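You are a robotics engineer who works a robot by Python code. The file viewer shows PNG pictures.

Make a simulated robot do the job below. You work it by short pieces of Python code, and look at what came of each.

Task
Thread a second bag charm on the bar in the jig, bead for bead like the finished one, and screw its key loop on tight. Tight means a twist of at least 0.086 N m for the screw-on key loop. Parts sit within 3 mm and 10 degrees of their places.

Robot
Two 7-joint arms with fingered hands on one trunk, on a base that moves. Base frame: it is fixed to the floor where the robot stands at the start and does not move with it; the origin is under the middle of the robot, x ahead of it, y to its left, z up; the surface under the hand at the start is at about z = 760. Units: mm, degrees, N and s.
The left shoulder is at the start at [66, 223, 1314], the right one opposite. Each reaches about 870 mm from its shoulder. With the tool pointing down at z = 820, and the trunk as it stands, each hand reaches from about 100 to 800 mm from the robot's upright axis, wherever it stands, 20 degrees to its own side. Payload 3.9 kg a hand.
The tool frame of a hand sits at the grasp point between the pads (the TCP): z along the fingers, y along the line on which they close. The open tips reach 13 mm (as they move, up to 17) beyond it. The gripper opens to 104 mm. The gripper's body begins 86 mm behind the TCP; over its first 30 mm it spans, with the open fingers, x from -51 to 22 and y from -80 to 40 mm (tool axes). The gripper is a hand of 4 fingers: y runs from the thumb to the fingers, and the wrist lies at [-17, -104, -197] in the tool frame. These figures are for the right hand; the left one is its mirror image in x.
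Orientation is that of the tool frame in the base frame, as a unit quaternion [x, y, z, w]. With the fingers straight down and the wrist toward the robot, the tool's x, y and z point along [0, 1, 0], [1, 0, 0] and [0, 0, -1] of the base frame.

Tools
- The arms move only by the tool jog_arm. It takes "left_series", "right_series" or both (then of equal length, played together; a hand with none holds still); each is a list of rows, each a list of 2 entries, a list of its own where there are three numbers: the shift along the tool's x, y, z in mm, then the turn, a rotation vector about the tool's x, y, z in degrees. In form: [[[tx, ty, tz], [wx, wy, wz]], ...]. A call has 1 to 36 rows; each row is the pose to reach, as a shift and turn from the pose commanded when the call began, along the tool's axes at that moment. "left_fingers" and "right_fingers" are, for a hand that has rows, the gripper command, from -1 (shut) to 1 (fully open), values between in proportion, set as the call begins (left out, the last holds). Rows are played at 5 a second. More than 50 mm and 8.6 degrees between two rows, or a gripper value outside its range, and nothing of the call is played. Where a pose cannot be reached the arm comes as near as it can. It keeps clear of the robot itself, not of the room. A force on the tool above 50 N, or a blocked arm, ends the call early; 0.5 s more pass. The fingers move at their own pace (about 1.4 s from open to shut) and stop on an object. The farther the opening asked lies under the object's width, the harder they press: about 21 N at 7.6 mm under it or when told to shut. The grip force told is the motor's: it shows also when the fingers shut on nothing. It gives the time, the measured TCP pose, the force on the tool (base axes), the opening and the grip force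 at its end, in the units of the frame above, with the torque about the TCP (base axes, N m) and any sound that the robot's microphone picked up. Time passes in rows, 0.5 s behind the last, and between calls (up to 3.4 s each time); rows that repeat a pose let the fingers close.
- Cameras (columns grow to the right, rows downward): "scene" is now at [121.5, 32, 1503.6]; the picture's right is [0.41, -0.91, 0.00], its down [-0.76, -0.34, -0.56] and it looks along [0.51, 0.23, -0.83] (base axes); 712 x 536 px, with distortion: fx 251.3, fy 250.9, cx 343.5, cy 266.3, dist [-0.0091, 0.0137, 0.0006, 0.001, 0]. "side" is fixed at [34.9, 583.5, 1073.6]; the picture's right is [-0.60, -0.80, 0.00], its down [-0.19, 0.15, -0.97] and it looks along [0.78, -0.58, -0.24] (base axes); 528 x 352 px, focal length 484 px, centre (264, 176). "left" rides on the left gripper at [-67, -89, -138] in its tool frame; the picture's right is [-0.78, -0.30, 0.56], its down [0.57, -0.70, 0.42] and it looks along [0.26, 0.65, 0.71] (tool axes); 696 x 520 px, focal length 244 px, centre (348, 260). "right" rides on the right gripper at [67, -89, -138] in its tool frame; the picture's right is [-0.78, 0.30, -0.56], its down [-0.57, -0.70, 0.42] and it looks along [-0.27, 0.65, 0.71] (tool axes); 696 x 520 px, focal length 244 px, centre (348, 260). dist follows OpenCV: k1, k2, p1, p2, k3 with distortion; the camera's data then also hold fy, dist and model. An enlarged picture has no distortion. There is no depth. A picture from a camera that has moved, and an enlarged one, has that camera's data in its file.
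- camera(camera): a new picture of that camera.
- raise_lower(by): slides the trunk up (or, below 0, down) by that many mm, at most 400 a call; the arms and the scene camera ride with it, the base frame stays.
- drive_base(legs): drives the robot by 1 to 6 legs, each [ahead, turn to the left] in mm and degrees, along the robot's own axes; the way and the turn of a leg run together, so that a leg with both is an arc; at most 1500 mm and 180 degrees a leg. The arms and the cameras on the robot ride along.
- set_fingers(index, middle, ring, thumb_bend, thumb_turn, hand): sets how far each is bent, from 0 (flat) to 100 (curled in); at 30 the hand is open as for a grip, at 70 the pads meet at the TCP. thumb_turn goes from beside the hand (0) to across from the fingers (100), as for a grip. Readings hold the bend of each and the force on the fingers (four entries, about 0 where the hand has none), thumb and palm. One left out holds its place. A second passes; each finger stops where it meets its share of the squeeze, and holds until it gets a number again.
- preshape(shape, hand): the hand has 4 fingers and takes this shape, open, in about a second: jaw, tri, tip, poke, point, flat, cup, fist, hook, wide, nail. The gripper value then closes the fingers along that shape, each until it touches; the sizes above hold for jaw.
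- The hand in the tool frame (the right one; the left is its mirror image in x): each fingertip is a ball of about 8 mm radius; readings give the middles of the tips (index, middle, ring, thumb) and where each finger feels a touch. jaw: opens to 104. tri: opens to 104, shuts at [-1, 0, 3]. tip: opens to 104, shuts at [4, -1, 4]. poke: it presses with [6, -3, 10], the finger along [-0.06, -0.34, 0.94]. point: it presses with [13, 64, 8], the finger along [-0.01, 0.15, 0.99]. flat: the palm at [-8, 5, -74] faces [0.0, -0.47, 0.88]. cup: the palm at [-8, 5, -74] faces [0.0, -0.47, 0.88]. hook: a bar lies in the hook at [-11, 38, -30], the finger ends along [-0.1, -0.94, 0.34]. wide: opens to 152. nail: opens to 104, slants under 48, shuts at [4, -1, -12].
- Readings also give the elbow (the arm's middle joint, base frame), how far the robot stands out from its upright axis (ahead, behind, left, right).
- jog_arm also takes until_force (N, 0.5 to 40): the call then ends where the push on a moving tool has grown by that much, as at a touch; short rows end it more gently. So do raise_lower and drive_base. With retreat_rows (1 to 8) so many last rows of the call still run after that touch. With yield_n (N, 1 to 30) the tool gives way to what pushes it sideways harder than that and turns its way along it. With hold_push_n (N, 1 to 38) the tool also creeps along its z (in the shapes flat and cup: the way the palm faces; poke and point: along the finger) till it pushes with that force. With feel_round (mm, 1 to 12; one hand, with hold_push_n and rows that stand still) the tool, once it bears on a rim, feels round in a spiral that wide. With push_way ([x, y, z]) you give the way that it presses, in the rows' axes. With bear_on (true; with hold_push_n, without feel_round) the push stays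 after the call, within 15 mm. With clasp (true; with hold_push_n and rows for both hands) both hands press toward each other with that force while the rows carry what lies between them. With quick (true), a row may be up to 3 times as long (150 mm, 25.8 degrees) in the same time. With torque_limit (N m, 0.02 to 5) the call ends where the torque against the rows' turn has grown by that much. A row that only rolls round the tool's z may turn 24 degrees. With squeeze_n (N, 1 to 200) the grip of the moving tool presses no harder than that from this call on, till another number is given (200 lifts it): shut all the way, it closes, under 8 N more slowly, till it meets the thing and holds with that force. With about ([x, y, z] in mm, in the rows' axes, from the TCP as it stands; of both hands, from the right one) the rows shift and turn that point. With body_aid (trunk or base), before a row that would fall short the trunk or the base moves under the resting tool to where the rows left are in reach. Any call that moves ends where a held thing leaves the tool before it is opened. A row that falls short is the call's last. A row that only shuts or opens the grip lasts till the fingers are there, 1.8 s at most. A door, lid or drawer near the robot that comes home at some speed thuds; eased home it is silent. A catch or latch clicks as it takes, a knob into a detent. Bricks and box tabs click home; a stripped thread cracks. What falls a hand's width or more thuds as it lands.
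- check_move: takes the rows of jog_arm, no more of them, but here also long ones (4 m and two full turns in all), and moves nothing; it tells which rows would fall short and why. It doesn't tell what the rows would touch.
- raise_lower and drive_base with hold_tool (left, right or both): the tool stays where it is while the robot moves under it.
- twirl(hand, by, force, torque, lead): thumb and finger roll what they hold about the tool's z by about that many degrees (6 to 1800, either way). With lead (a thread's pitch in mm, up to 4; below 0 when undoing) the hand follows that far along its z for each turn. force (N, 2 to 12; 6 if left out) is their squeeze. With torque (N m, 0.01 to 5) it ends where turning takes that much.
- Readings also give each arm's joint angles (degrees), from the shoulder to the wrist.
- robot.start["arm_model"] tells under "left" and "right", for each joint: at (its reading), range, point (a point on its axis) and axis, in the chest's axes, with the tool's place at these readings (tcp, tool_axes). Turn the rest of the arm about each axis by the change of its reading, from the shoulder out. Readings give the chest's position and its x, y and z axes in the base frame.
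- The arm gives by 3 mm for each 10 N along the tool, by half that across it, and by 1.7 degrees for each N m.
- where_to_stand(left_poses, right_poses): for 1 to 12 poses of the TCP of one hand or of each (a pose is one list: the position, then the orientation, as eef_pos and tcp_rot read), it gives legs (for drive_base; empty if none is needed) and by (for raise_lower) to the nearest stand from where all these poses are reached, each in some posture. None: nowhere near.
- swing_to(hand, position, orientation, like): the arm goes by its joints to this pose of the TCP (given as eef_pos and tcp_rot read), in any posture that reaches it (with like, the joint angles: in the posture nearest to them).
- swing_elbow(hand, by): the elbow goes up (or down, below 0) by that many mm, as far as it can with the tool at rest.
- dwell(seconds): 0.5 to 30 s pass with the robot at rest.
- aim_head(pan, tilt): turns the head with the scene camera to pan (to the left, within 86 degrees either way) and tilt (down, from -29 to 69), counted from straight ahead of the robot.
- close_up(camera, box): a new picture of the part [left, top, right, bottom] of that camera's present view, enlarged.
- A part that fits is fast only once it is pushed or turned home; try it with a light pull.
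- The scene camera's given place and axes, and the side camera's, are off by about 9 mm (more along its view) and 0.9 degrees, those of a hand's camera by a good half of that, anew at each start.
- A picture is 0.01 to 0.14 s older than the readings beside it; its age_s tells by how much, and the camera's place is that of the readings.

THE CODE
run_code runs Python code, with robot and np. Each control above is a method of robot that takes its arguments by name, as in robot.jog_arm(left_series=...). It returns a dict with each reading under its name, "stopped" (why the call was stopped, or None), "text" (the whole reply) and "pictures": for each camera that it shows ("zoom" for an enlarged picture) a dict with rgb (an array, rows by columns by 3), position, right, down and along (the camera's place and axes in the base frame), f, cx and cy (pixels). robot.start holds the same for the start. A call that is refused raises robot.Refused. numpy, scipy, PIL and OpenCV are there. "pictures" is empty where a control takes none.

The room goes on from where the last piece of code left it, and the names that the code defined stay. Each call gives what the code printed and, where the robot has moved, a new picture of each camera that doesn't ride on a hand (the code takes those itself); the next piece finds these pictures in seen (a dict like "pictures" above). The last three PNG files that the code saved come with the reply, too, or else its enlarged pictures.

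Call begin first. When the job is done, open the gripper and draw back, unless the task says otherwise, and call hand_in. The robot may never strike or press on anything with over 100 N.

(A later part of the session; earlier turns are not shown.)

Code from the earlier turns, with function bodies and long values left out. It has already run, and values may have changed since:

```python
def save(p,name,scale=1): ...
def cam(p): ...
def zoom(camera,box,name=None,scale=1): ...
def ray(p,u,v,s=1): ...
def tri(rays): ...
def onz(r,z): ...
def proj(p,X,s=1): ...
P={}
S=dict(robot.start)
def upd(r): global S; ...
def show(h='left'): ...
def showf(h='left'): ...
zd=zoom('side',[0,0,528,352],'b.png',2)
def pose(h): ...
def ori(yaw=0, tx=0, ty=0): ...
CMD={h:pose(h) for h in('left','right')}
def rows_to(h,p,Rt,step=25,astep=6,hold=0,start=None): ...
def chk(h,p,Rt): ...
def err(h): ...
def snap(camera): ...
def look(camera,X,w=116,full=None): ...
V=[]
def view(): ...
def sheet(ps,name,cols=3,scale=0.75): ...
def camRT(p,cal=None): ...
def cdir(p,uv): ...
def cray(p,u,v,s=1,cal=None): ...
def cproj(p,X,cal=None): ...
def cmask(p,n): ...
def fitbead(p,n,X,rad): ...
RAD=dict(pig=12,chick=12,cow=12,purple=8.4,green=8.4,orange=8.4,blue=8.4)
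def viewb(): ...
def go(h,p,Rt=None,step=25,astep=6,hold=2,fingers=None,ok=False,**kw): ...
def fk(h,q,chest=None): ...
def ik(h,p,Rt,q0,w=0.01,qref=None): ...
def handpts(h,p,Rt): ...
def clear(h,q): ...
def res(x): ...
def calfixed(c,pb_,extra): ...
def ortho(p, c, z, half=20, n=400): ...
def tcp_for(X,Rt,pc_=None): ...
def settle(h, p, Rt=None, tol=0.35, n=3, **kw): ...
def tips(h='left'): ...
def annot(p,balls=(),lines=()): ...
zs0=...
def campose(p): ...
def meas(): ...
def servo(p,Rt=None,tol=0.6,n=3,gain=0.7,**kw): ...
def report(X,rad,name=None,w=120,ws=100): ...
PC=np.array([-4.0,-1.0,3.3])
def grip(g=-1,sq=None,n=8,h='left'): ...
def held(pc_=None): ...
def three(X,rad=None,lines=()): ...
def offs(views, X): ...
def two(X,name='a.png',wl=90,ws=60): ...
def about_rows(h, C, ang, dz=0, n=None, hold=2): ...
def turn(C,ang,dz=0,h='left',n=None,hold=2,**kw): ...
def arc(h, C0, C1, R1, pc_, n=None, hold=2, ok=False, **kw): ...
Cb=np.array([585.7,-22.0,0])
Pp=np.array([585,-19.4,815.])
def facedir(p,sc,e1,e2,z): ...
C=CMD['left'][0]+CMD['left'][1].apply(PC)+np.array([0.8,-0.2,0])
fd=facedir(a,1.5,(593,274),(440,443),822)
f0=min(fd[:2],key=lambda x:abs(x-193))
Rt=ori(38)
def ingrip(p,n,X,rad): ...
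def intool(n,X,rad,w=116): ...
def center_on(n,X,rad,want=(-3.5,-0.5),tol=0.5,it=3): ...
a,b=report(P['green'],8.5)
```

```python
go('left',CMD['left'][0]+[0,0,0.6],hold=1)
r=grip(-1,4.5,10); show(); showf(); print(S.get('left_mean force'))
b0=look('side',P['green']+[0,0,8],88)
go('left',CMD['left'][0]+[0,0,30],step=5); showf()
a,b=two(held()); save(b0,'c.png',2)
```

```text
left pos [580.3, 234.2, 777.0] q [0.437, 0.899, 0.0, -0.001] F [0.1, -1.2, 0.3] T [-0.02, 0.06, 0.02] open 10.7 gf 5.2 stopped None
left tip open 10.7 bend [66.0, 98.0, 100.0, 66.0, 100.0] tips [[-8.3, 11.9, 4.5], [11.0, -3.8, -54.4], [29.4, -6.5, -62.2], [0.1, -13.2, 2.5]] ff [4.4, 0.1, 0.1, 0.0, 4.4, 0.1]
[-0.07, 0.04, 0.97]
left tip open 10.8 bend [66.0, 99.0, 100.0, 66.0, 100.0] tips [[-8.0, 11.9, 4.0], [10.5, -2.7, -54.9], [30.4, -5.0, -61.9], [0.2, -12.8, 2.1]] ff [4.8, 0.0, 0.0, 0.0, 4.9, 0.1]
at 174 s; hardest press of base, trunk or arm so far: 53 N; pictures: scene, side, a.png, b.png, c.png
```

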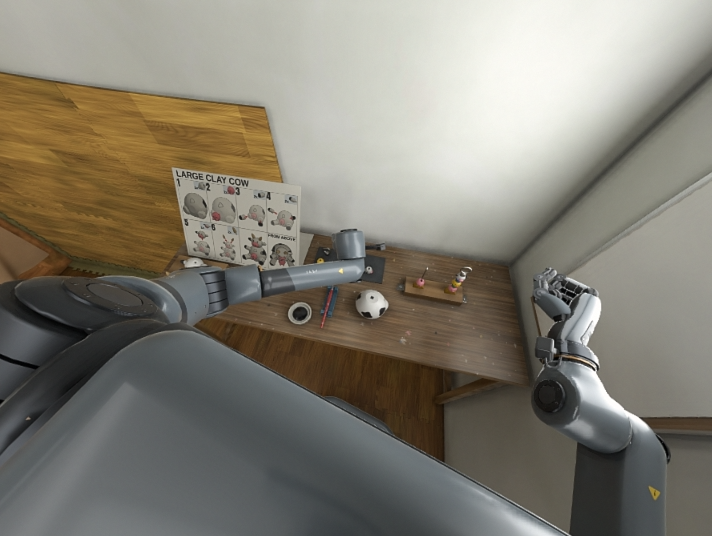

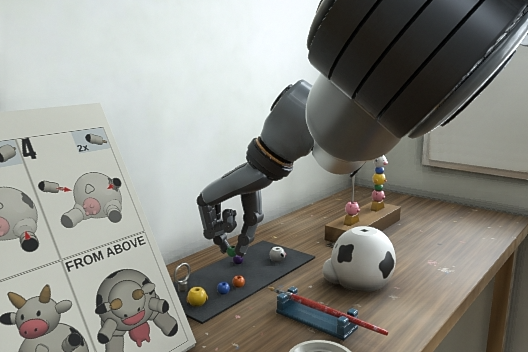

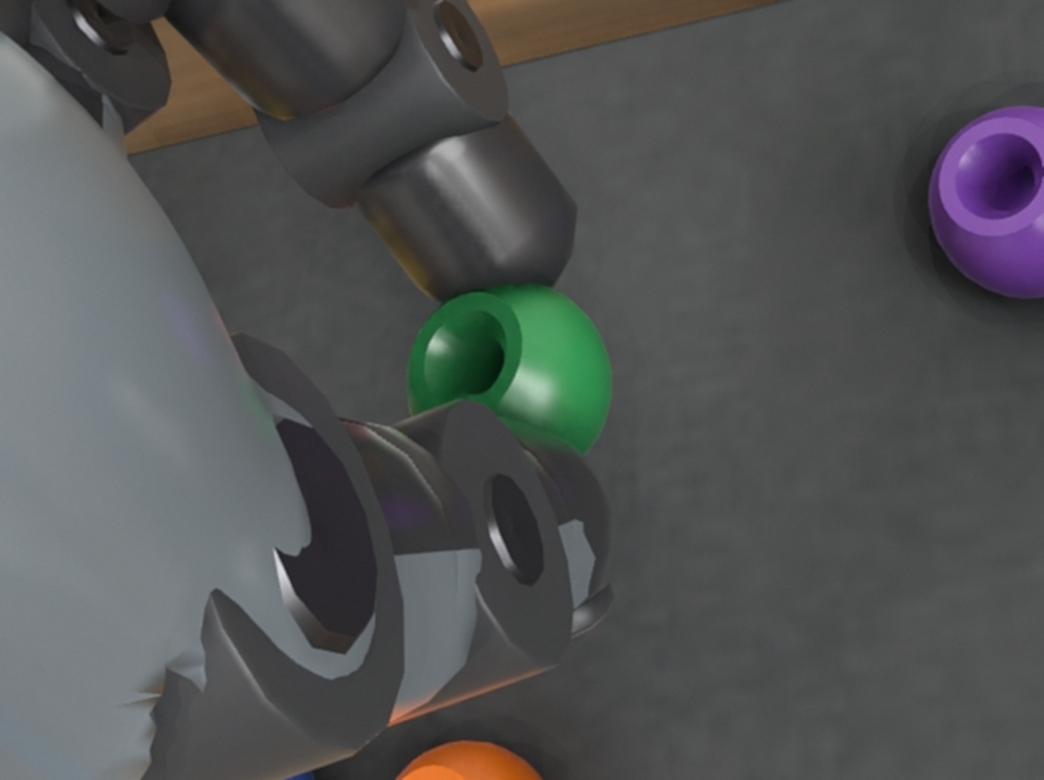

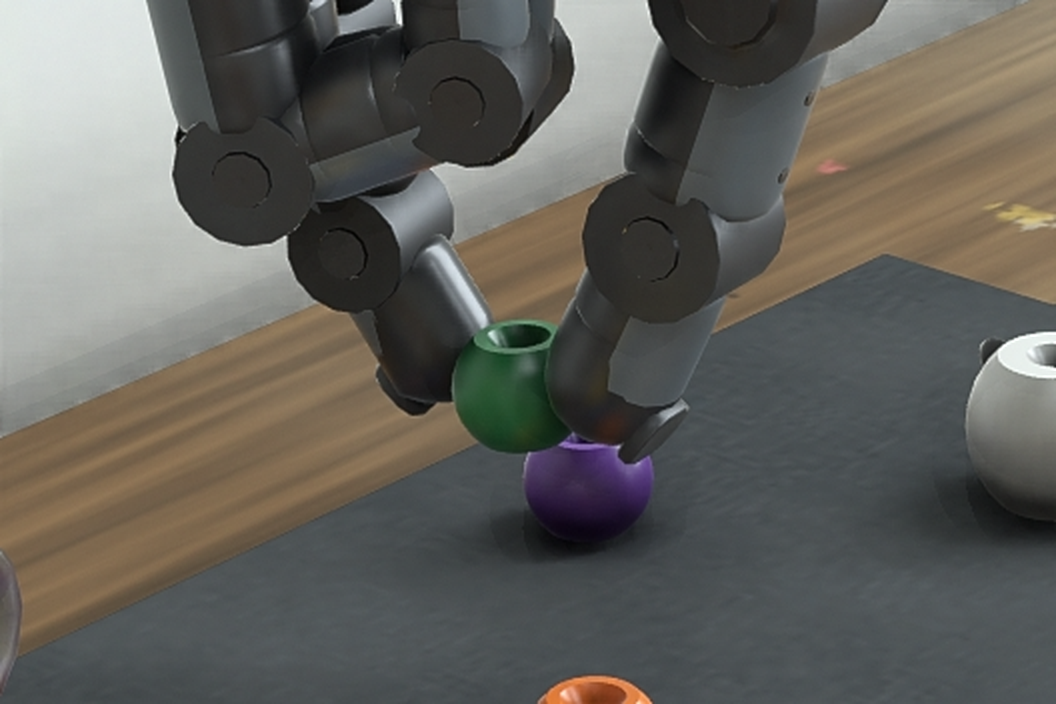

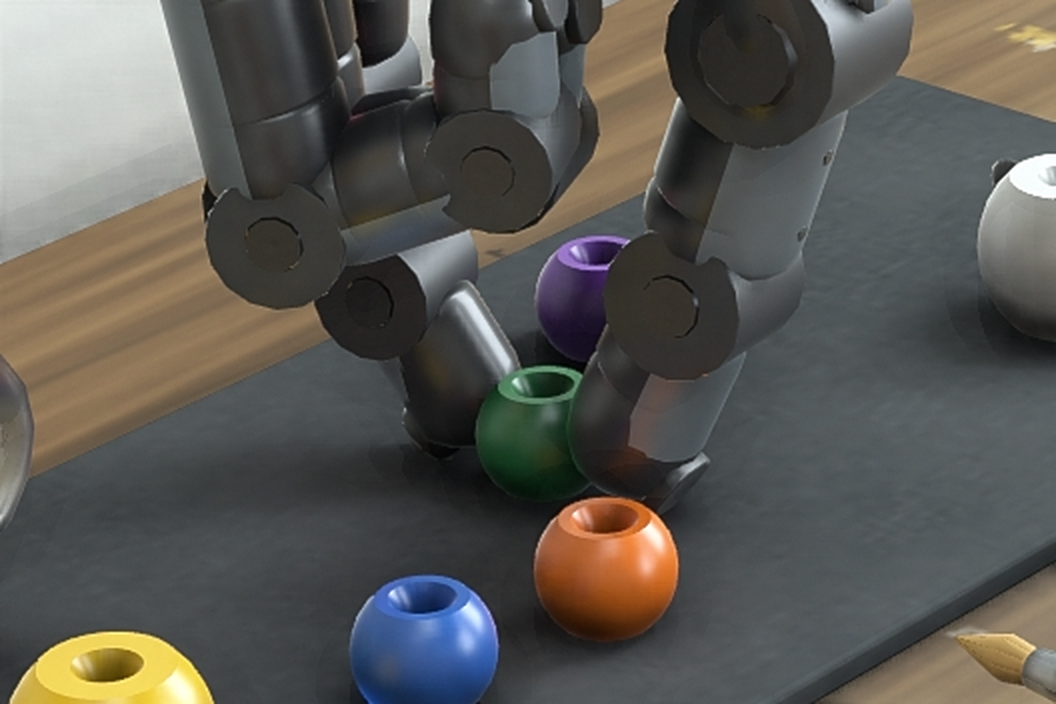

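```python
def carry(half,pch,Rb):
    go('left',np.r_[CMD['left'][0][:2],945],step=20)
    X=np.r_[Cb[:2],P['tip'][2]+half+8]
    go('left',tcp_for(X+[0,0,25],Rb,pch),Rb,step=20); go('left',tcp_for(X,Rb,pch),Rb,step=5,hold=3); show(); showf()
    return two(P['tip']+[0,0,0])
a,b=carry(7,np.array([-3.3,-0.8,4.5]),ori(0))
```

```text
left pos [587.4, -17.8, 917.9] q [0.706, 0.708, 0.001, -0.001] F [0.3, -0.6, 0.6] T [-0.01, 0.02, -0.01] open 9.6 gf 4.8 stopped None
left tip open 9.6 bend [66.0, 99.0, 100.0, 67.0, 100.0] tips [[-8.0, 11.9, 4.0], [10.5, -2.7, -54.9], [30.4, -5.0, -61.9], [0.2, -12.8, 2.1]] ff [4.2, 0.1, 0.0, 0.0, 4.3, 0.1]
at 181 s; hardest press of base, trunk or arm so far: 53 N; pictures: scene, side, a.png, b.png
```

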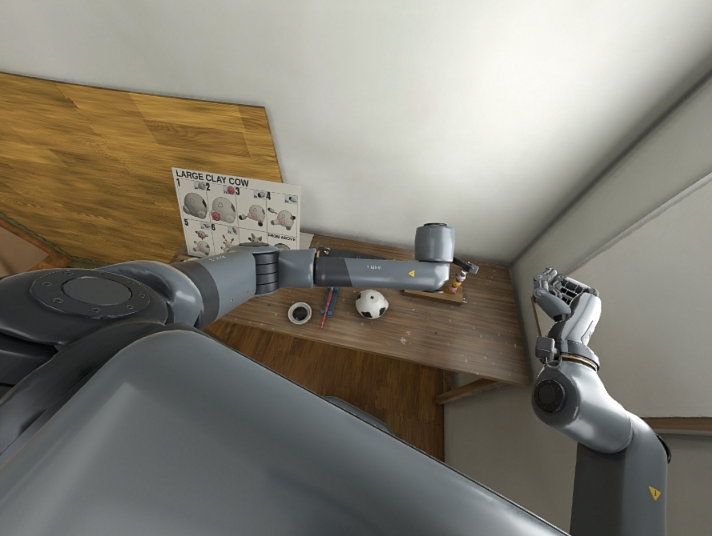

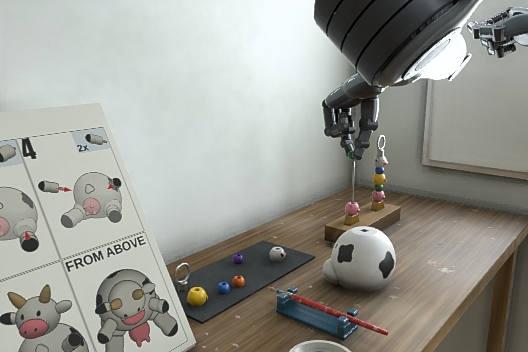

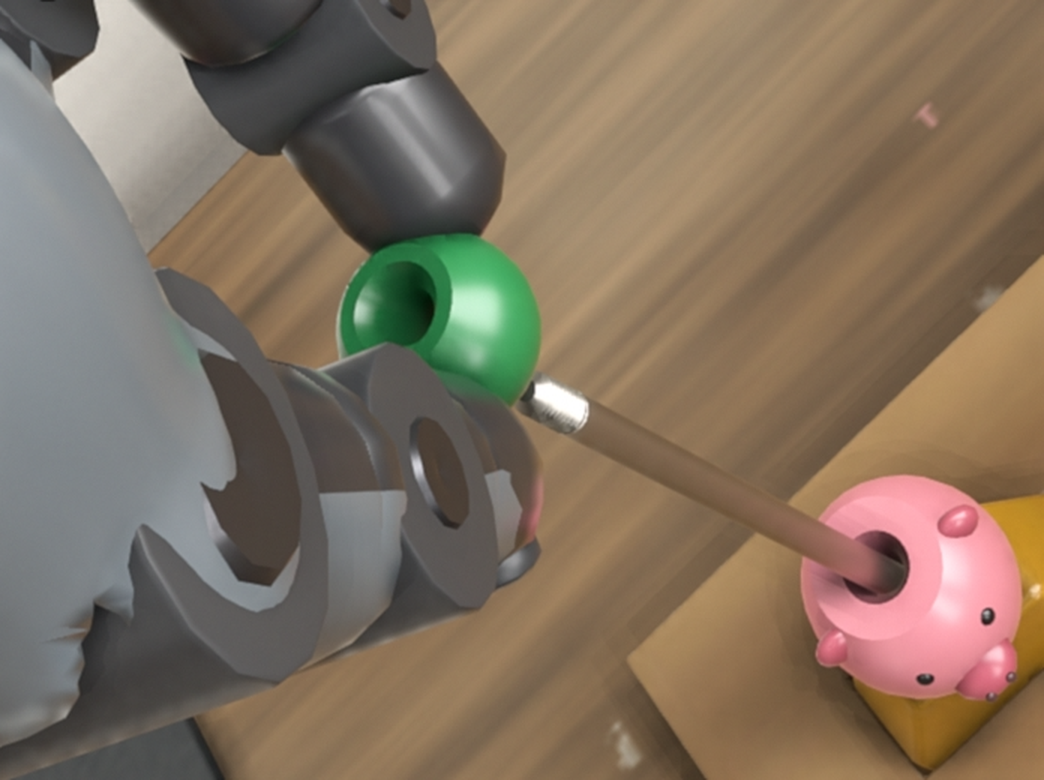

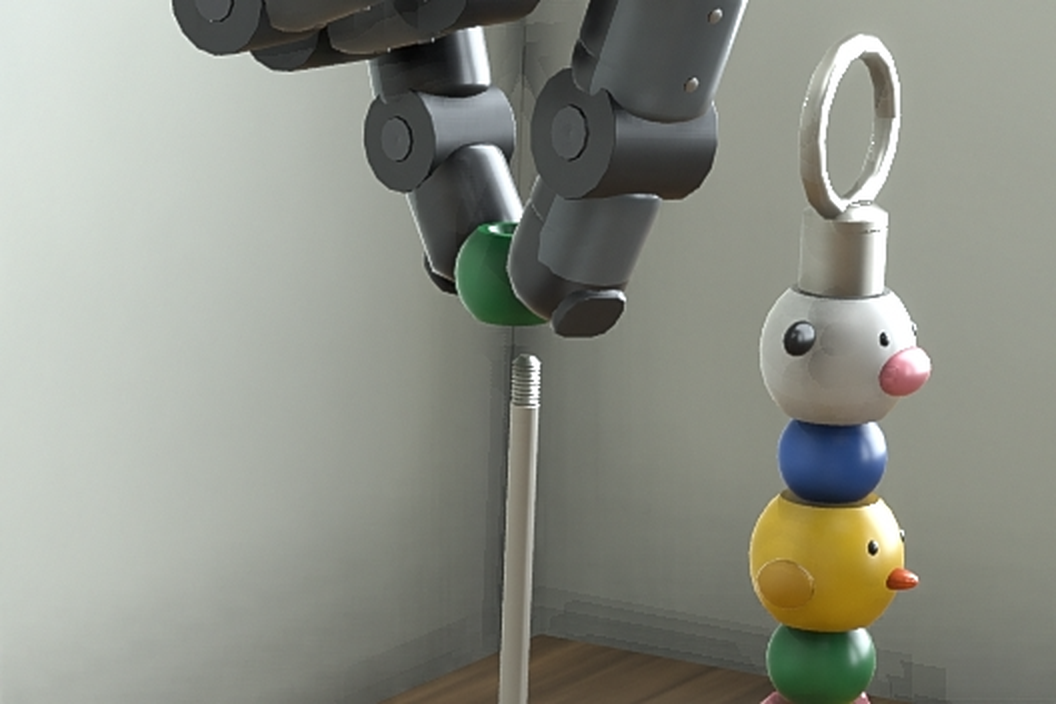

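```python
d=offs([(a,1.5,(535,394),(868,569),[(395,306),(439,334)]),(b,2,(527,358),(512,700),[(515.5,274)])],held()); print(d)
go('left',CMD['left'][0]+d+[0,0,-2],hold=4); show()
a,b=two(P['tip']+[0,0,0])
```

```text
left n [-0.58  0.81  0.01] off [-1.03 -0.68]
side n [0.74 0.67 0.01] off [2.13]
[-2.31 -0.61  0.  ]
left pos [585.5, -18.6, 914.8] q [0.706, 0.708, 0.001, -0.001] F [-0.6, 0.0, -0.3] T [0.05, -0.03, -0.01] open 9.7 gf 5.1 stopped None
at 183 s; hardest press of base, trunk or arm so far: 53 N; pictures: scene, side, a.png, b.png
```

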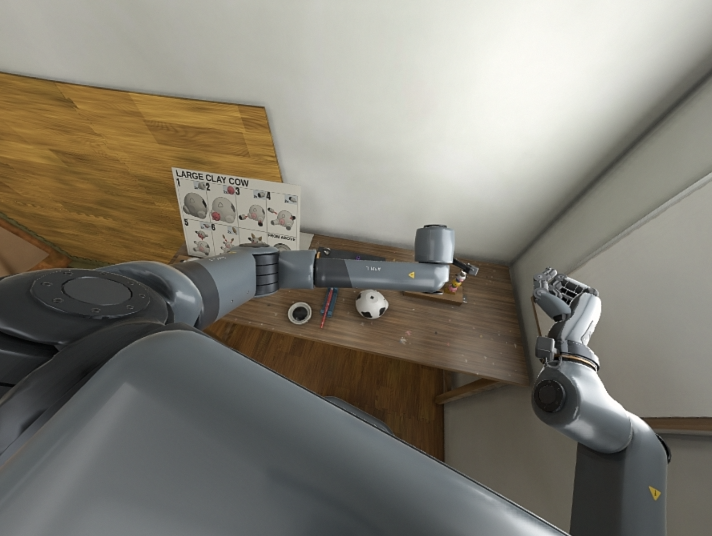

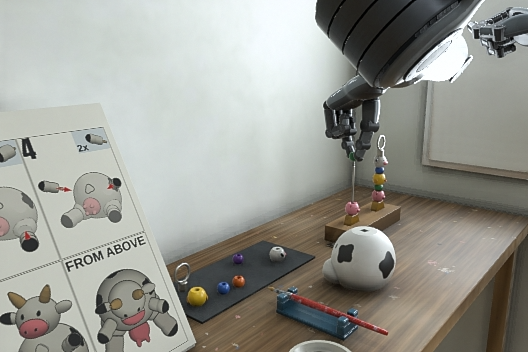

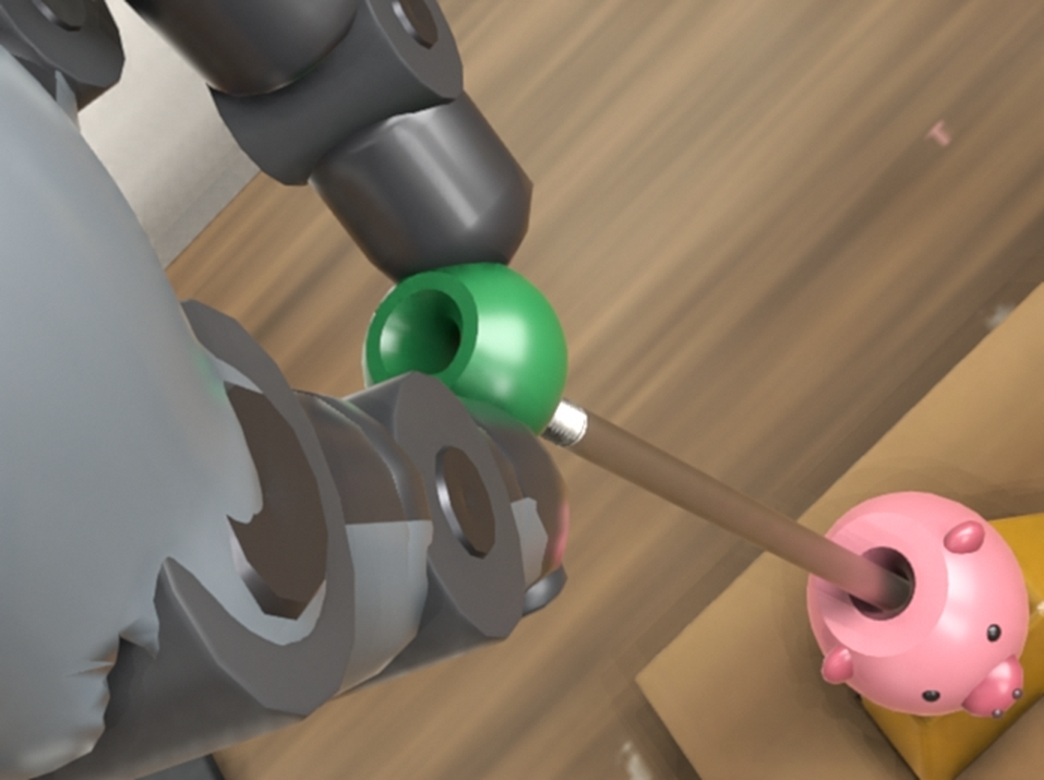

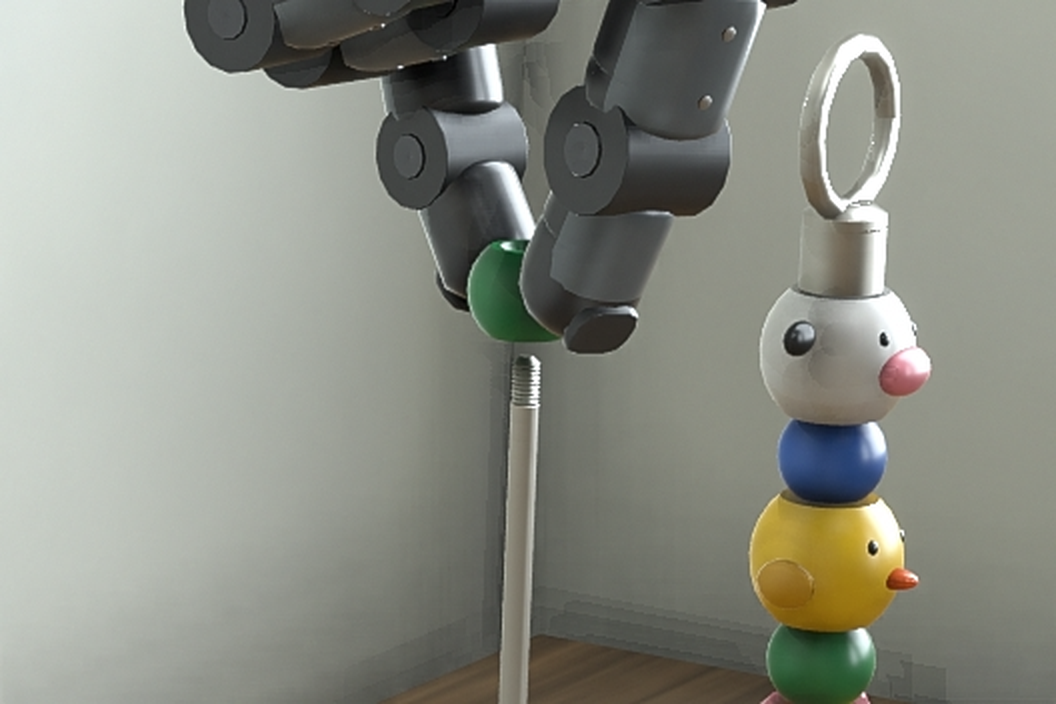

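```python
d=offs([(a,1.5,(568,422),(874,584),[(421,335),(465,363)]),(b,2,(527,358),(512,700),[(528,291)])],held()); print(d)
def thread(zend,first=20):
    r=go('left',CMD['left'][0]+[0,0,-first],step=1.5,until_force=2.5,ok=True,hold=3); show(); print(S.get('left_mean force'))
    if r['stopped']: return r
    r=go('left',np.r_[CMD['left'][0][:2],zend],step=2.5,until_force=2.5,ok=True,hold=3); show(); showf(); print(S.get('left_mean force'),meas()[0])
    return r
r=thread(839)
a=look('left',held(),140); b=look('side',held()+[0,0,5],100); save(a,'a.png',1.5); save(b,'b.png',2)
```

```text
left n [-0.58  0.81  0.  ] off [-0.65 -0.32]
side n [0.74 0.67 0.01] off [0.27]
[-0.55  0.2   0.  ]
left pos [583.4, -16.0, 895.1] q [0.706, 0.708, 0.001, -0.001] F [-1.2, 0.0, 1.2] T [0.02, 0.01, -0.01] open 9.7 gf 4.5 stopped None
[-0.11, 0.15, -0.02]
left pos [585.0, -16.0, 838.4] q [0.706, 0.708, 0.001, -0.001] F [0.1, 0.5, 0.1] T [-0.01, -0.02, -0.02] open 7.9 gf 4.4 stopped None
left tip open 7.9 bend [66.0, 99.0, 100.0, 68.0, 100.0] tips [[-7.9, 12.1, 3.7], [10.5, -2.7, -54.9], [30.4, -5.0, -61.9], [0.2, -12.8, 2.1]] ff [4.9, 0.1, 0.0, 0.0, 5.0, 0.1]
[0.09, -0.41, 0.37] [583.41 -16.59 838.83]
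at 192 s; hardest press of base, trunk or arm so far: 53 N; pictures: scene, side, a.png, b.png
```

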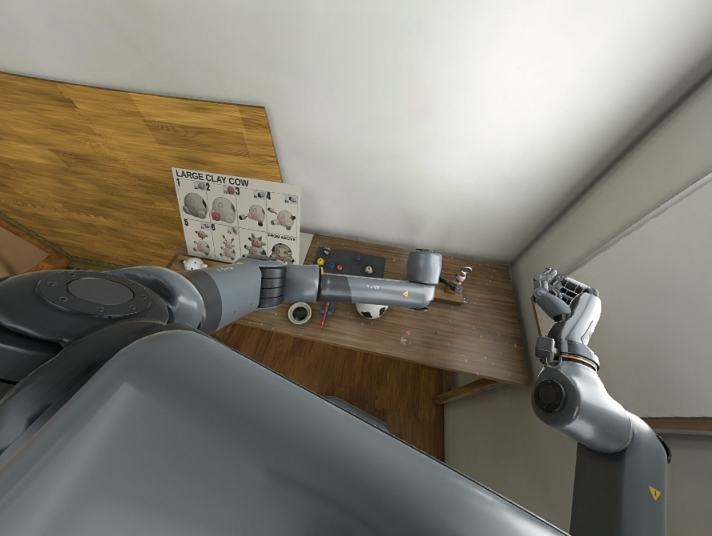

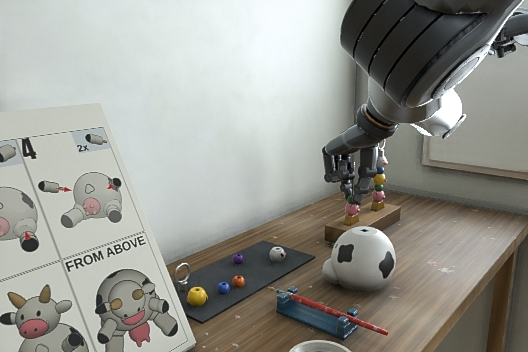

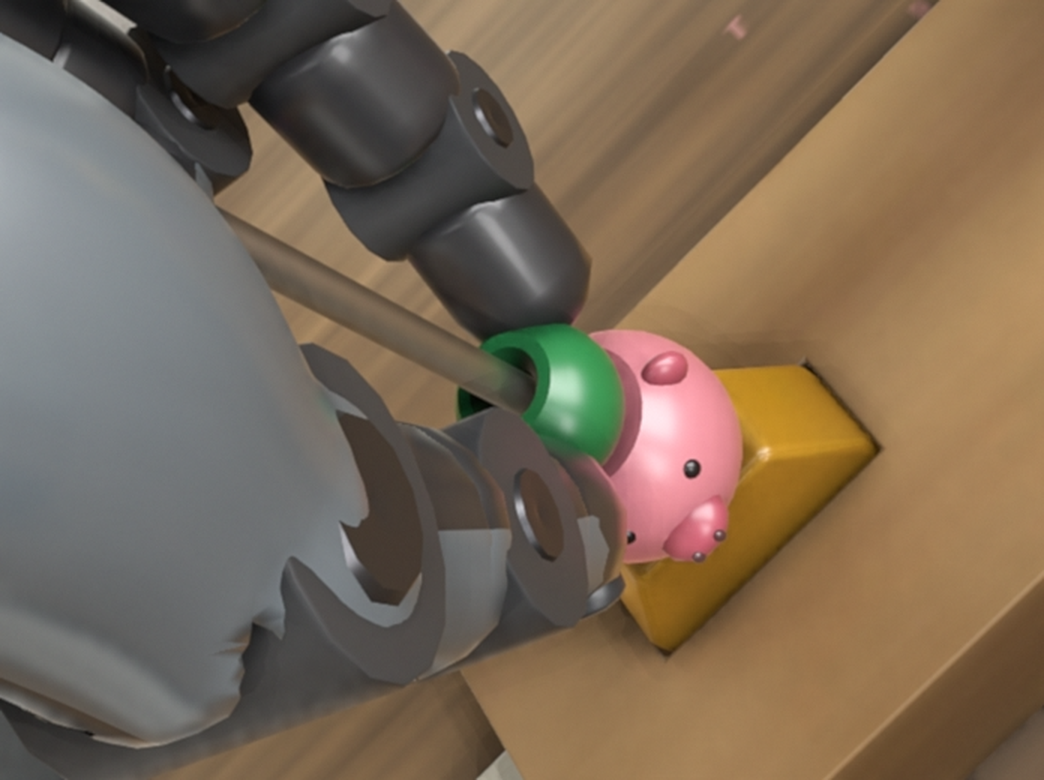

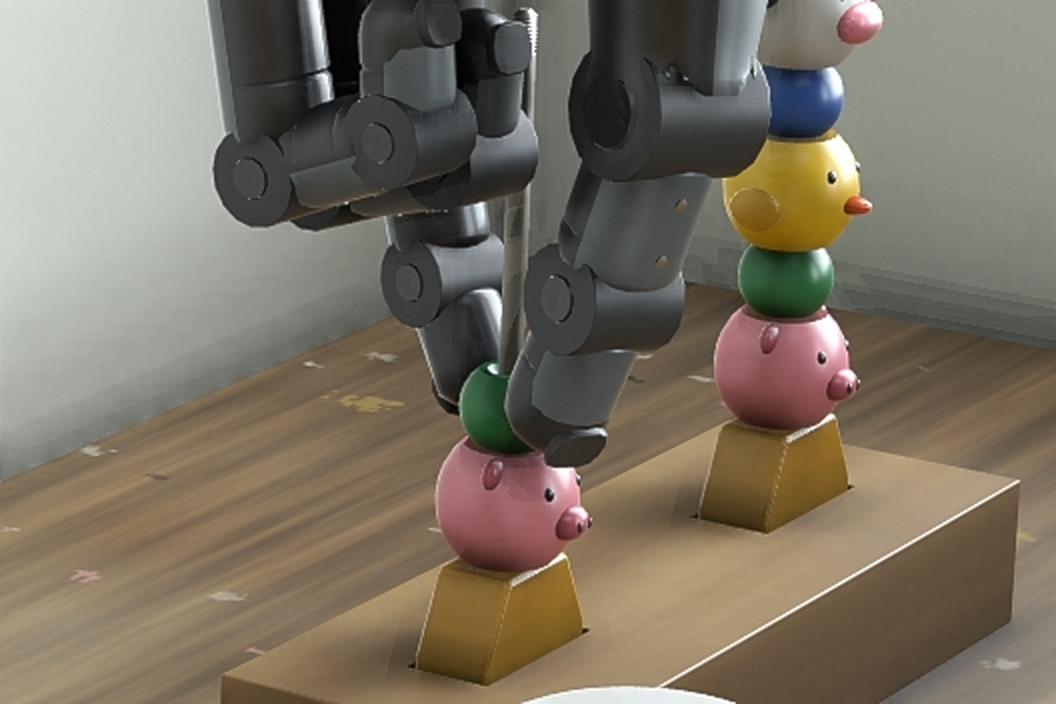

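```python
def leave(g=-0.4,ztop=945):
    r=grip(g,None,6); showf()
    go('left',CMD['left'][0]+CMD['left'][1].apply([2,0,0]),hold=1)
    go('left',np.r_[CMD['left'][0][:2],ztop],step=8,until_force=4); show()
leave(-0.4)
Rt=ori(57); go('left',[560,225,945],Rt,fingers=-0.38); go('left',[560,225,850],Rt); showf()
hb=look('side',pose('left')[0]+[0,0,65],210); save(hb,'b.png',2)
ha=snap('left'); ha['cam']='left'; save(ha,'a.png',1.5); hpose=campose(ha); print(hpose[0],pose('left')[0])
```

```text
left tip open 30.9 bend [58.0, 93.0, 95.0, 57.0, 100.0] tips [[-9.9, 23.0, 3.7], [10.8, -2.7, -45.4], [29.8, -7.3, -54.7], [0.0, -24.5, 2.7]] ff [0.0, 0.0, 0.0, 0.0, 0.0, 0.0]
left pos [583.8, -16.4, 944.9] q [0.706, 0.708, 0.001, -0.001] F [0.6, 0.6, -0.2] T [-0.01, -0.02, 0.0] open 30.9 gf 0.2 stopped None
left tip open 31.3 bend [58.0, 93.0, 95.0, 57.0, 100.0] tips [[-9.9, 23.0, 3.7], [10.8, -2.7, -45.4], [29.8, -7.3, -54.7], [-0.4, -26.0, 2.5]] ff [0.0, 0.1, 0.0, 0.1, 0.0, 0.1]
[557.4  228.93 849.95] [559.3 227.2 850.3]
at 203 s; hardest press of base, trunk or arm so far: 53 N; pictures: scene, side, b.png, a.png
```

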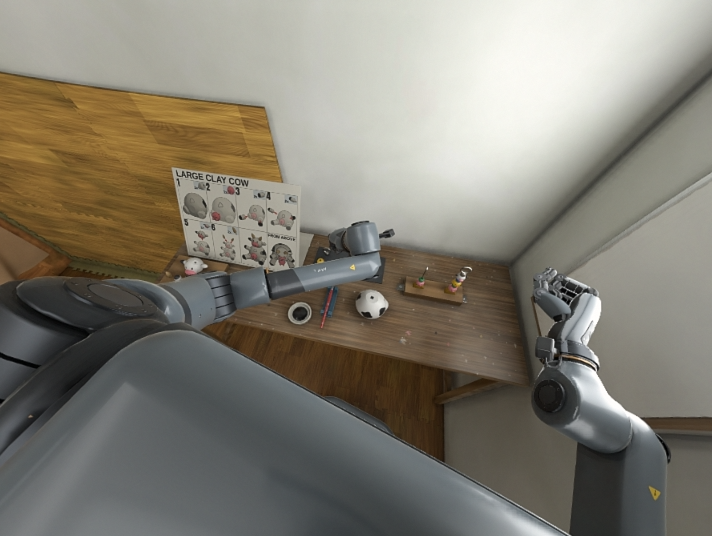

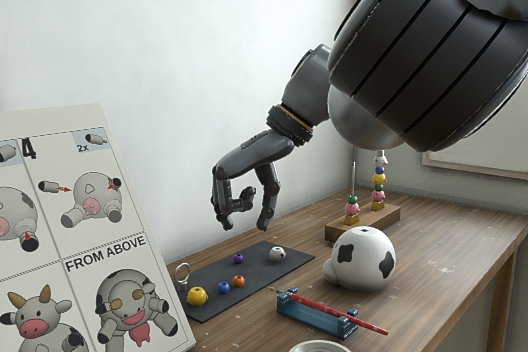

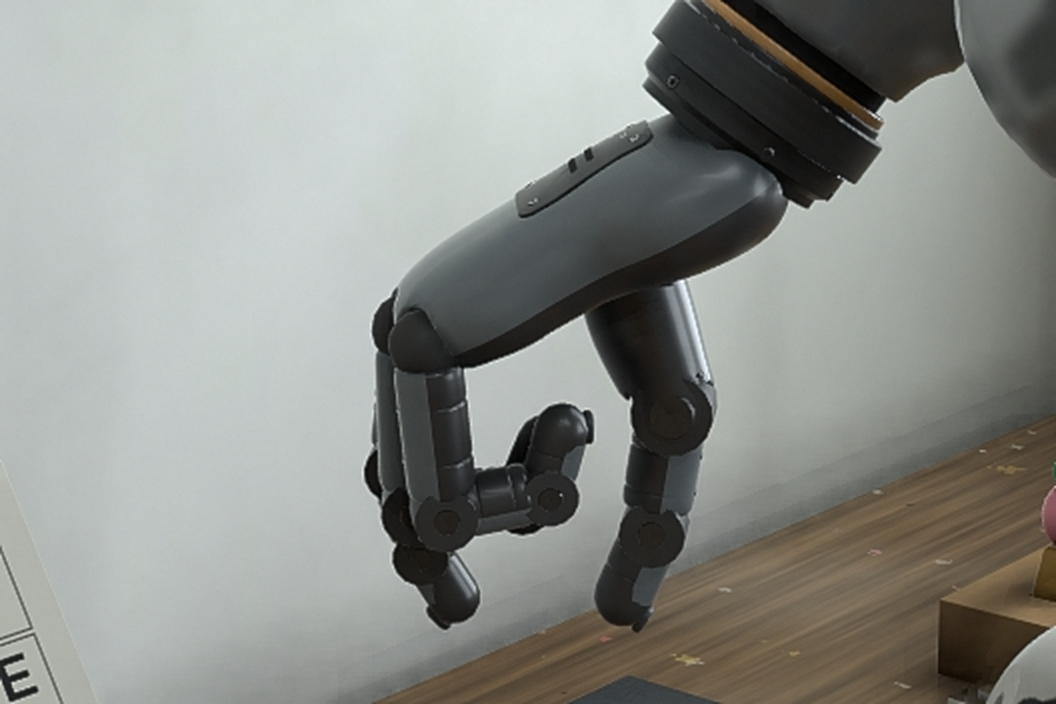

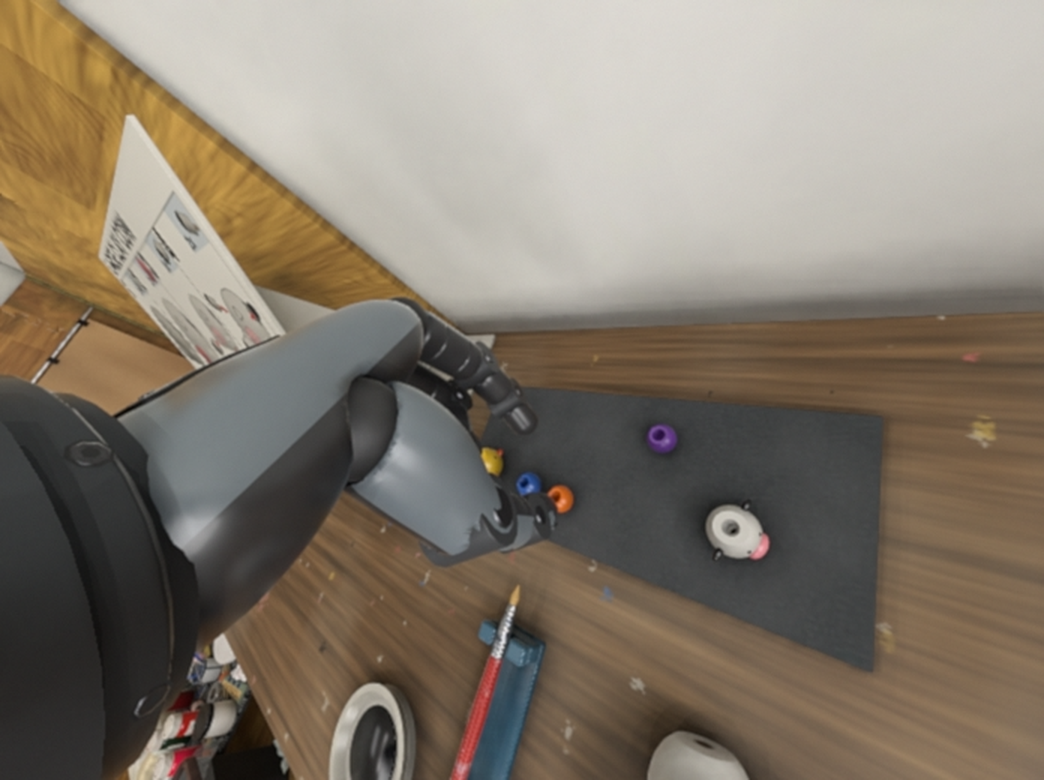

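```python
def ontool(p,u,v,sc,x):
    o,d=cray(p,u,v,sc); o=hpose[1].inv().apply(o-hpose[0]); d=hpose[1].inv().apply(d); return o+d*(x-o[0])/d[0]
for n,(u,v,x) in dict(ringMCP=(418,340,38),ringPIP=(446,521,43),ringDIP=(552,498,40),midMCP=(400,322,12),midPIP=(411,515,20),idxPIP=(393,472,-3),idxDIP=(420,560,-2),idxtip=(455,600,-9),thtip=(622,600,0),thIP=(651,535,10),thMP=(671,417,14),thbase=(635,300,0),palm1=(500,290,35),palm2=(620,220,35),palm3=(735,200,30),wrist=(765,95,17),wristlow=(850,190,17)).items(): print(n,ontool(hb,u,v,2,x))
print('poster top',tri([cray(ha,131,116,1.5),cray(zd,200,206,2),cray(zs0,604,106,1.5)]))
print('table back',[onz(cray(ha,*u,1.5),761.5) for u in [(495,333),(1040,312)]], 'base corner',onz(cray(ha,494,335,1.5),762))
print('ring ends',tri([cray(V[2][2],(1200-1044)/.75,85/.75),cray(V[5][2],(1155-1044)/.75,(688-390)/.75)]),tri([cray(V[2][2],(1328-1044)/.75,108/.75),cray(V[5][2],(1180-1044)/.75,(476-390)/.75)]))
```

```text
ringMCP [ 38.    28.87 -82.89]
ringPIP [ 43.    23.35 -36.49]
ringDIP [ 40.    -3.84 -40.65]
midMCP [ 12.    33.89 -81.4 ]
midPIP [ 20.    32.73 -30.91]
idxPIP [ -3.    37.75 -35.86]
idxDIP [ -2.    31.29 -10.66]
idxtip [-9.   22.13  3.93]
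thtip [  0.   -23.99   2.51]
thIP [ 10.   -31.47 -19.51]
thMP [ 14.   -36.87 -53.67]
thbase [  0.   -28.71 -82.6 ]
palm1 [ 35.     7.9  -94.46]
palm2 [  35.    -22.66 -111.56]
palm3 [  30.   -52.3 -114.9]
wrist [  17.    -61.61 -139.54]
wristlow [  17.    -83.84 -114.2 ]
poster top (array([ 609.59,  396.94, 1025.64]), [0.44, 1.17, 1.45])
table back [array([652.3 , 411.88, 761.5 ]), array([728.74,  83.16, 761.5 ])] base corner [649.72 410.98 762.  ]
ring ends (array([584.41, 329.98, 792.99]), [2.32, 2.32]) (array([588.34, 299.55, 789.57]), [0.58, 0.58])
at 203 s; hardest press of base, trunk or arm so far: 53 N; pictures: none, as the robot has not moved
```

```python
def handmodel(op=31):
    k=(op-31)/2; Sg=[]
    def seg(a,b,r):
        for t in np.linspace(0,1,5): Sg.append(np.r_[np.array(a)*(1-t)+np.array(b)*t,r])
    def cyl(c,hw,r): seg([c[0]-hw+r*.6,c[1],c[2]],[c[0]+hw-r*.6,c[1],c[2]],r*1.05)
    seg([-9,22.5+k,3.9],[-10,31+k*.8,-10.7],8); cyl([-10,31.3+k*.8,-10.7],9.5,7.5); seg([-10,31+k*.8,-10.7],[-12,37.7+k*.5,-36],8.5); cyl([-12,37.7+k*.5,-36],10,8.5); seg([-12,37.7+k*.5,-36],[-13,34,-82],10.5)
    seg([11,34,-81],[11,32.7,-31],10); cyl([11,32.7,-31],10,8.5); seg([11,32.7,-31],[11,3,-32],8.5); seg([11,3,-32],[11,-3,-46],9)
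    seg([39,29,-83],[34,23.4,-36.5],10.5); cyl([34,23.4,-36.5],10,8.5); seg([34,23.4,-36.5],[31,-4,-40.6],8.5); seg([31,-4,-40.6],[30,-7,-55],9)
    seg([0,-24.5-k,2.5],[0,-31.5-k*.8,-19.5],8.7); Sg.append([0,-29-k,9.5,4]); cyl([0,-31.5-k*.8,-19.5],10.5,9); seg([0,-31.5-k*.8,-19.5],[0,-37-k*.4,-53.7],10.5); cyl([0,-37-k*.4,-53.7],14,10.5); seg([0,-37-k*.4,-53.7],[-3,-28,-88],15)
    for x in(-8,12,35): seg([x,20,-90],[x,-22,-111],17); seg([x,-22,-111],[x*.8,-52,-115],17)
    seg([17,-62,-140],[17,-104,-197],42); seg([-67,-89,-138],[-67,-95,-150],22); seg([-67,-95,-150],[-10,-85,-165],14)
    return np.array(Sg)
pb0=np.array([467.9,362.6,761.4]); pt0=np.array([609.6,396.9,1025.6]); eu=(pt0-pb0)/np.linalg.norm(pt0-pb0); el=np.array([-0.233,0.9725,0]); el-=eu*(el@eu); el/=np.linalg.norm(el); en=np.cross(eu,el)
def dposter(X):
    v=X-pb0; u=v@eu; l=v@el; n=v@en; L=np.linalg.norm(pt0-pb0)
    return np.sqrt(np.maximum(0,np.maximum(-u,u-L))**2+np.maximum(0,-l)**2+np.maximum(0,np.abs(n)-3)**2)
LOOP=np.array([585.8,314.0,0]); ld=np.array([-0.16,0.987,0])
looppts=[np.r_[LOOP[:2],z,6.3] for z in(769,773)]+[np.r_[LOOP+ld*13.2*np.cos(t)+[0,0,792+13.2*np.sin(t)],2] for t in np.linspace(0,2*np.pi,24)]
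def obst(skip=()):
    O={'loop':np.array(looppts)}
    for n in('blue','orange','purple','chick','cow'): O[n]=np.array([np.r_[P[n],RAD[n]]])
    return {k:v for k,v in O.items() if k not in skip}
def score(X,Rt,op,skip,pc_=PC):
    H=handmodel(op); out={}
    for dz in(0,10,20,35,50,80,120,160):
        W=tcp_for(X+[0,0,dz],Rt,pc_)+Rt.apply(H[:,:3]); r=H[:,3]
        c={'poster':(dposter(W)-r).min(),'wall':((W-[652,412,0])@np.array([-0.974,-0.226,0])-r).min()}
        for k,o in obst(skip).items(): c[k]=(np.linalg.norm(W[:,None]-o[None,:,:3],axis=2)-r[:,None]-o[None,:,3]).min()
        for k in c: out[k]=min(out.get(k,1e9),c[k])
    return out
res_=[]
for yaw in range(-60,170,5):
    for ty in(-10,0,8,15,25):
        for tx in(-6,0,6):
            c=score(P['chick'],ori(yaw,tx,ty),32,('chick',)); res_.append((min(c.values()),yaw,tx,ty,c))
res_.sort(key=lambda x:-x[0])
for x in res_[:14]: print(x[1:4],{k:round(v,1) for k,v in x[4].items() if v<30})
print('upright'); 
for x in [x for x in res_ if x[2]==0 and x[3]==0][:8]: print(x[1:4],{k:round(v,1) for k,v in x[4].items() if v<30})
```

```text
(150, 6, -10) {'poster': np.float64(18.8), 'wall': np.float64(27.7), 'loop': np.float64(12.4), 'blue': np.float64(14.1)}
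(145, 6, -10) {'poster': np.float64(16.6), 'loop': np.float64(14.3), 'blue': np.float64(12.1)}
(145, 0, -10) {'poster': np.float64(19.8), 'wall': np.float64(18.4), 'loop': np.float64(12.3), 'blue': np.float64(11.9)}
(65, 0, 15) {'poster': np.float64(14.4), 'loop': np.float64(11.1), 'blue': np.float64(11.3)}
(-25, -6, 25) {'loop': np.float64(12.0), 'blue': np.float64(11.1)}
(65, -6, 8) {'poster': np.float64(14.5), 'loop': np.float64(11.6), 'blue': np.float64(10.9)}
(140, 6, 0) {'poster': np.float64(10.8), 'wall': np.float64(10.7), 'loop': np.float64(13.0), 'blue': np.float64(10.7)}
(155, 6, -10) {'poster': np.float64(21.2), 'wall': np.float64(25.7), 'loop': np.float64(10.7), 'blue': np.float64(16.2)}
(-20, -6, 25) {'loop': np.float64(10.5), 'blue': np.float64(13.7)}
(150, 0, -10) {'poster': np.float64(21.8), 'wall': np.float64(14.8), 'loop': np.float64(10.3), 'blue': np.float64(13.9)}
(140, 6, -10) {'poster': np.float64(14.6), 'loop': np.float64(16.4), 'blue': np.float64(10.2)}
(65, -6, 0) {'poster': np.float64(10.1), 'loop': np.float64(13.8), 'blue': np.float64(11.4)}
(70, 6, 25) {'poster': np.float64(16.0), 'loop': np.float64(11.0), 'blue': np.float64(9.9)}
(140, 0, -10) {'poster': np.float64(18.1), 'wall': np.float64(22.8), 'loop': np.float64(14.6), 'blue': np.float64(9.9)}
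upright
(75, 0, 0) {'poster': np.float64(7.9), 'loop': np.float64(20.0), 'blue': np.float64(7.9)}
(130, 0, 0) {'poster': np.float64(12.3), 'wall': np.float64(8.9), 'loop': np.float64(15.9), 'blue': np.float64(6.5)}
(80, 0, 0) {'poster': np.float64(10.8), 'loop': np.float64(23.0), 'blue': np.float64(6.2)}
(70, 0, 0) {'poster': np.float64(5.0), 'loop': np.float64(17.0), 'blue': np.float64(9.8)}
(125, 0, 0) {'poster': np.float64(11.9), 'wall': np.float64(14.1), 'loop': np.float64(18.4), 'blue': np.float64(5.0)}
(85, 0, 0) {'poster': np.float64(13.9), 'loop': np.float64(26.0), 'blue': np.float64(4.7)}
(135, 0, 0) {'poster': np.float64(12.9), 'wall': np.float64(4.4), 'loop': np.float64(13.5), 'blue': np.float64(8.2)}
(120, 0, 0) {'poster': np.float64(11.7), 'wall': np.float64(20.0), 'loop': np.float64(21.0), 'blue': np.float64(3.7), 'orange': np.float64(29.3)}
at 203 s; hardest press of base, trunk or arm so far: 53 N; pictures: none, as the robot has not moved
```

```python
Rt=ori(72,-4,0); print({k:round(float(v),1) for k,v in score(P['chick']+[0,0,1],Rt,35,('chick',)).items()})
P['chick'][2]=775.8; P['cow'][2]=775.8
OFF=CMD['left'][0]-(pose('left')[0]+hpose[0])/2; print(OFF)
go('left',tcp_for(P['chick']+[5,-45,55],Rt)+OFF,Rt,fingers=-0.31,step=12)
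go('left',tcp_for(P['chick']+[0,-8,45],Rt)+OFF,Rt,step=5,until_force=3)
go('left',tcp_for(P['chick']+[0,0,30],Rt)+OFF,Rt,step=3,until_force=3); show(); showf(); print(S['left_joint angles'],S['left_elbow'])
print(intool('chick',P['chick'],12), Rt.inv().apply([0,0,-30])+PC)
a=look('left',P['chick']+[0,0,25],300); save(a,'a.png',1.5); b=look('side',P['chick']+[0,0,50],200); save(b,'b.png',2); c=look('scene',P['chick']+[0,20,50],110); save(c,'c.png',1.3)
```

```text
{'poster': 11.0, 'wall': 90.6, 'loop': 18.3, 'blue': 8.0, 'orange': 30.8, 'purple': 98.4, 'cow': 112.3}
[ 1.65 -3.06 -0.12]
left pos [537.8, 317.7, 809.2] q [0.156, 0.987, 0.032, 0.007] F [-0.7, -1.3, 0.5] T [0.0, 0.02, 0.02] open 34.9 gf 0.1 stopped None
left tip open 34.9 bend [57.0, 93.0, 95.0, 56.0, 100.0] tips [[-8.9, 25.6, 4.6], [10.8, -2.7, -45.4], [29.8, -7.3, -54.7], [0.0, -27.0, 2.8]] ff [0.0, 0.0, 0.0, 0.0, 0.0, 0.1]
[17.4, 32.9, -44.7, 82.0, -1.2, -89.3, 114.7] [181.8, 358.9, 1078.8]
(array([-1.78, -3.25, 32.38]), array([541.15, 315.67, 775.8 ]), 0.5457685664939551) [-4.   -3.09 33.23]
at 209 s; hardest press of base, trunk or arm so far: 53 N; pictures: scene, side, a.png, b.png, c.png
```

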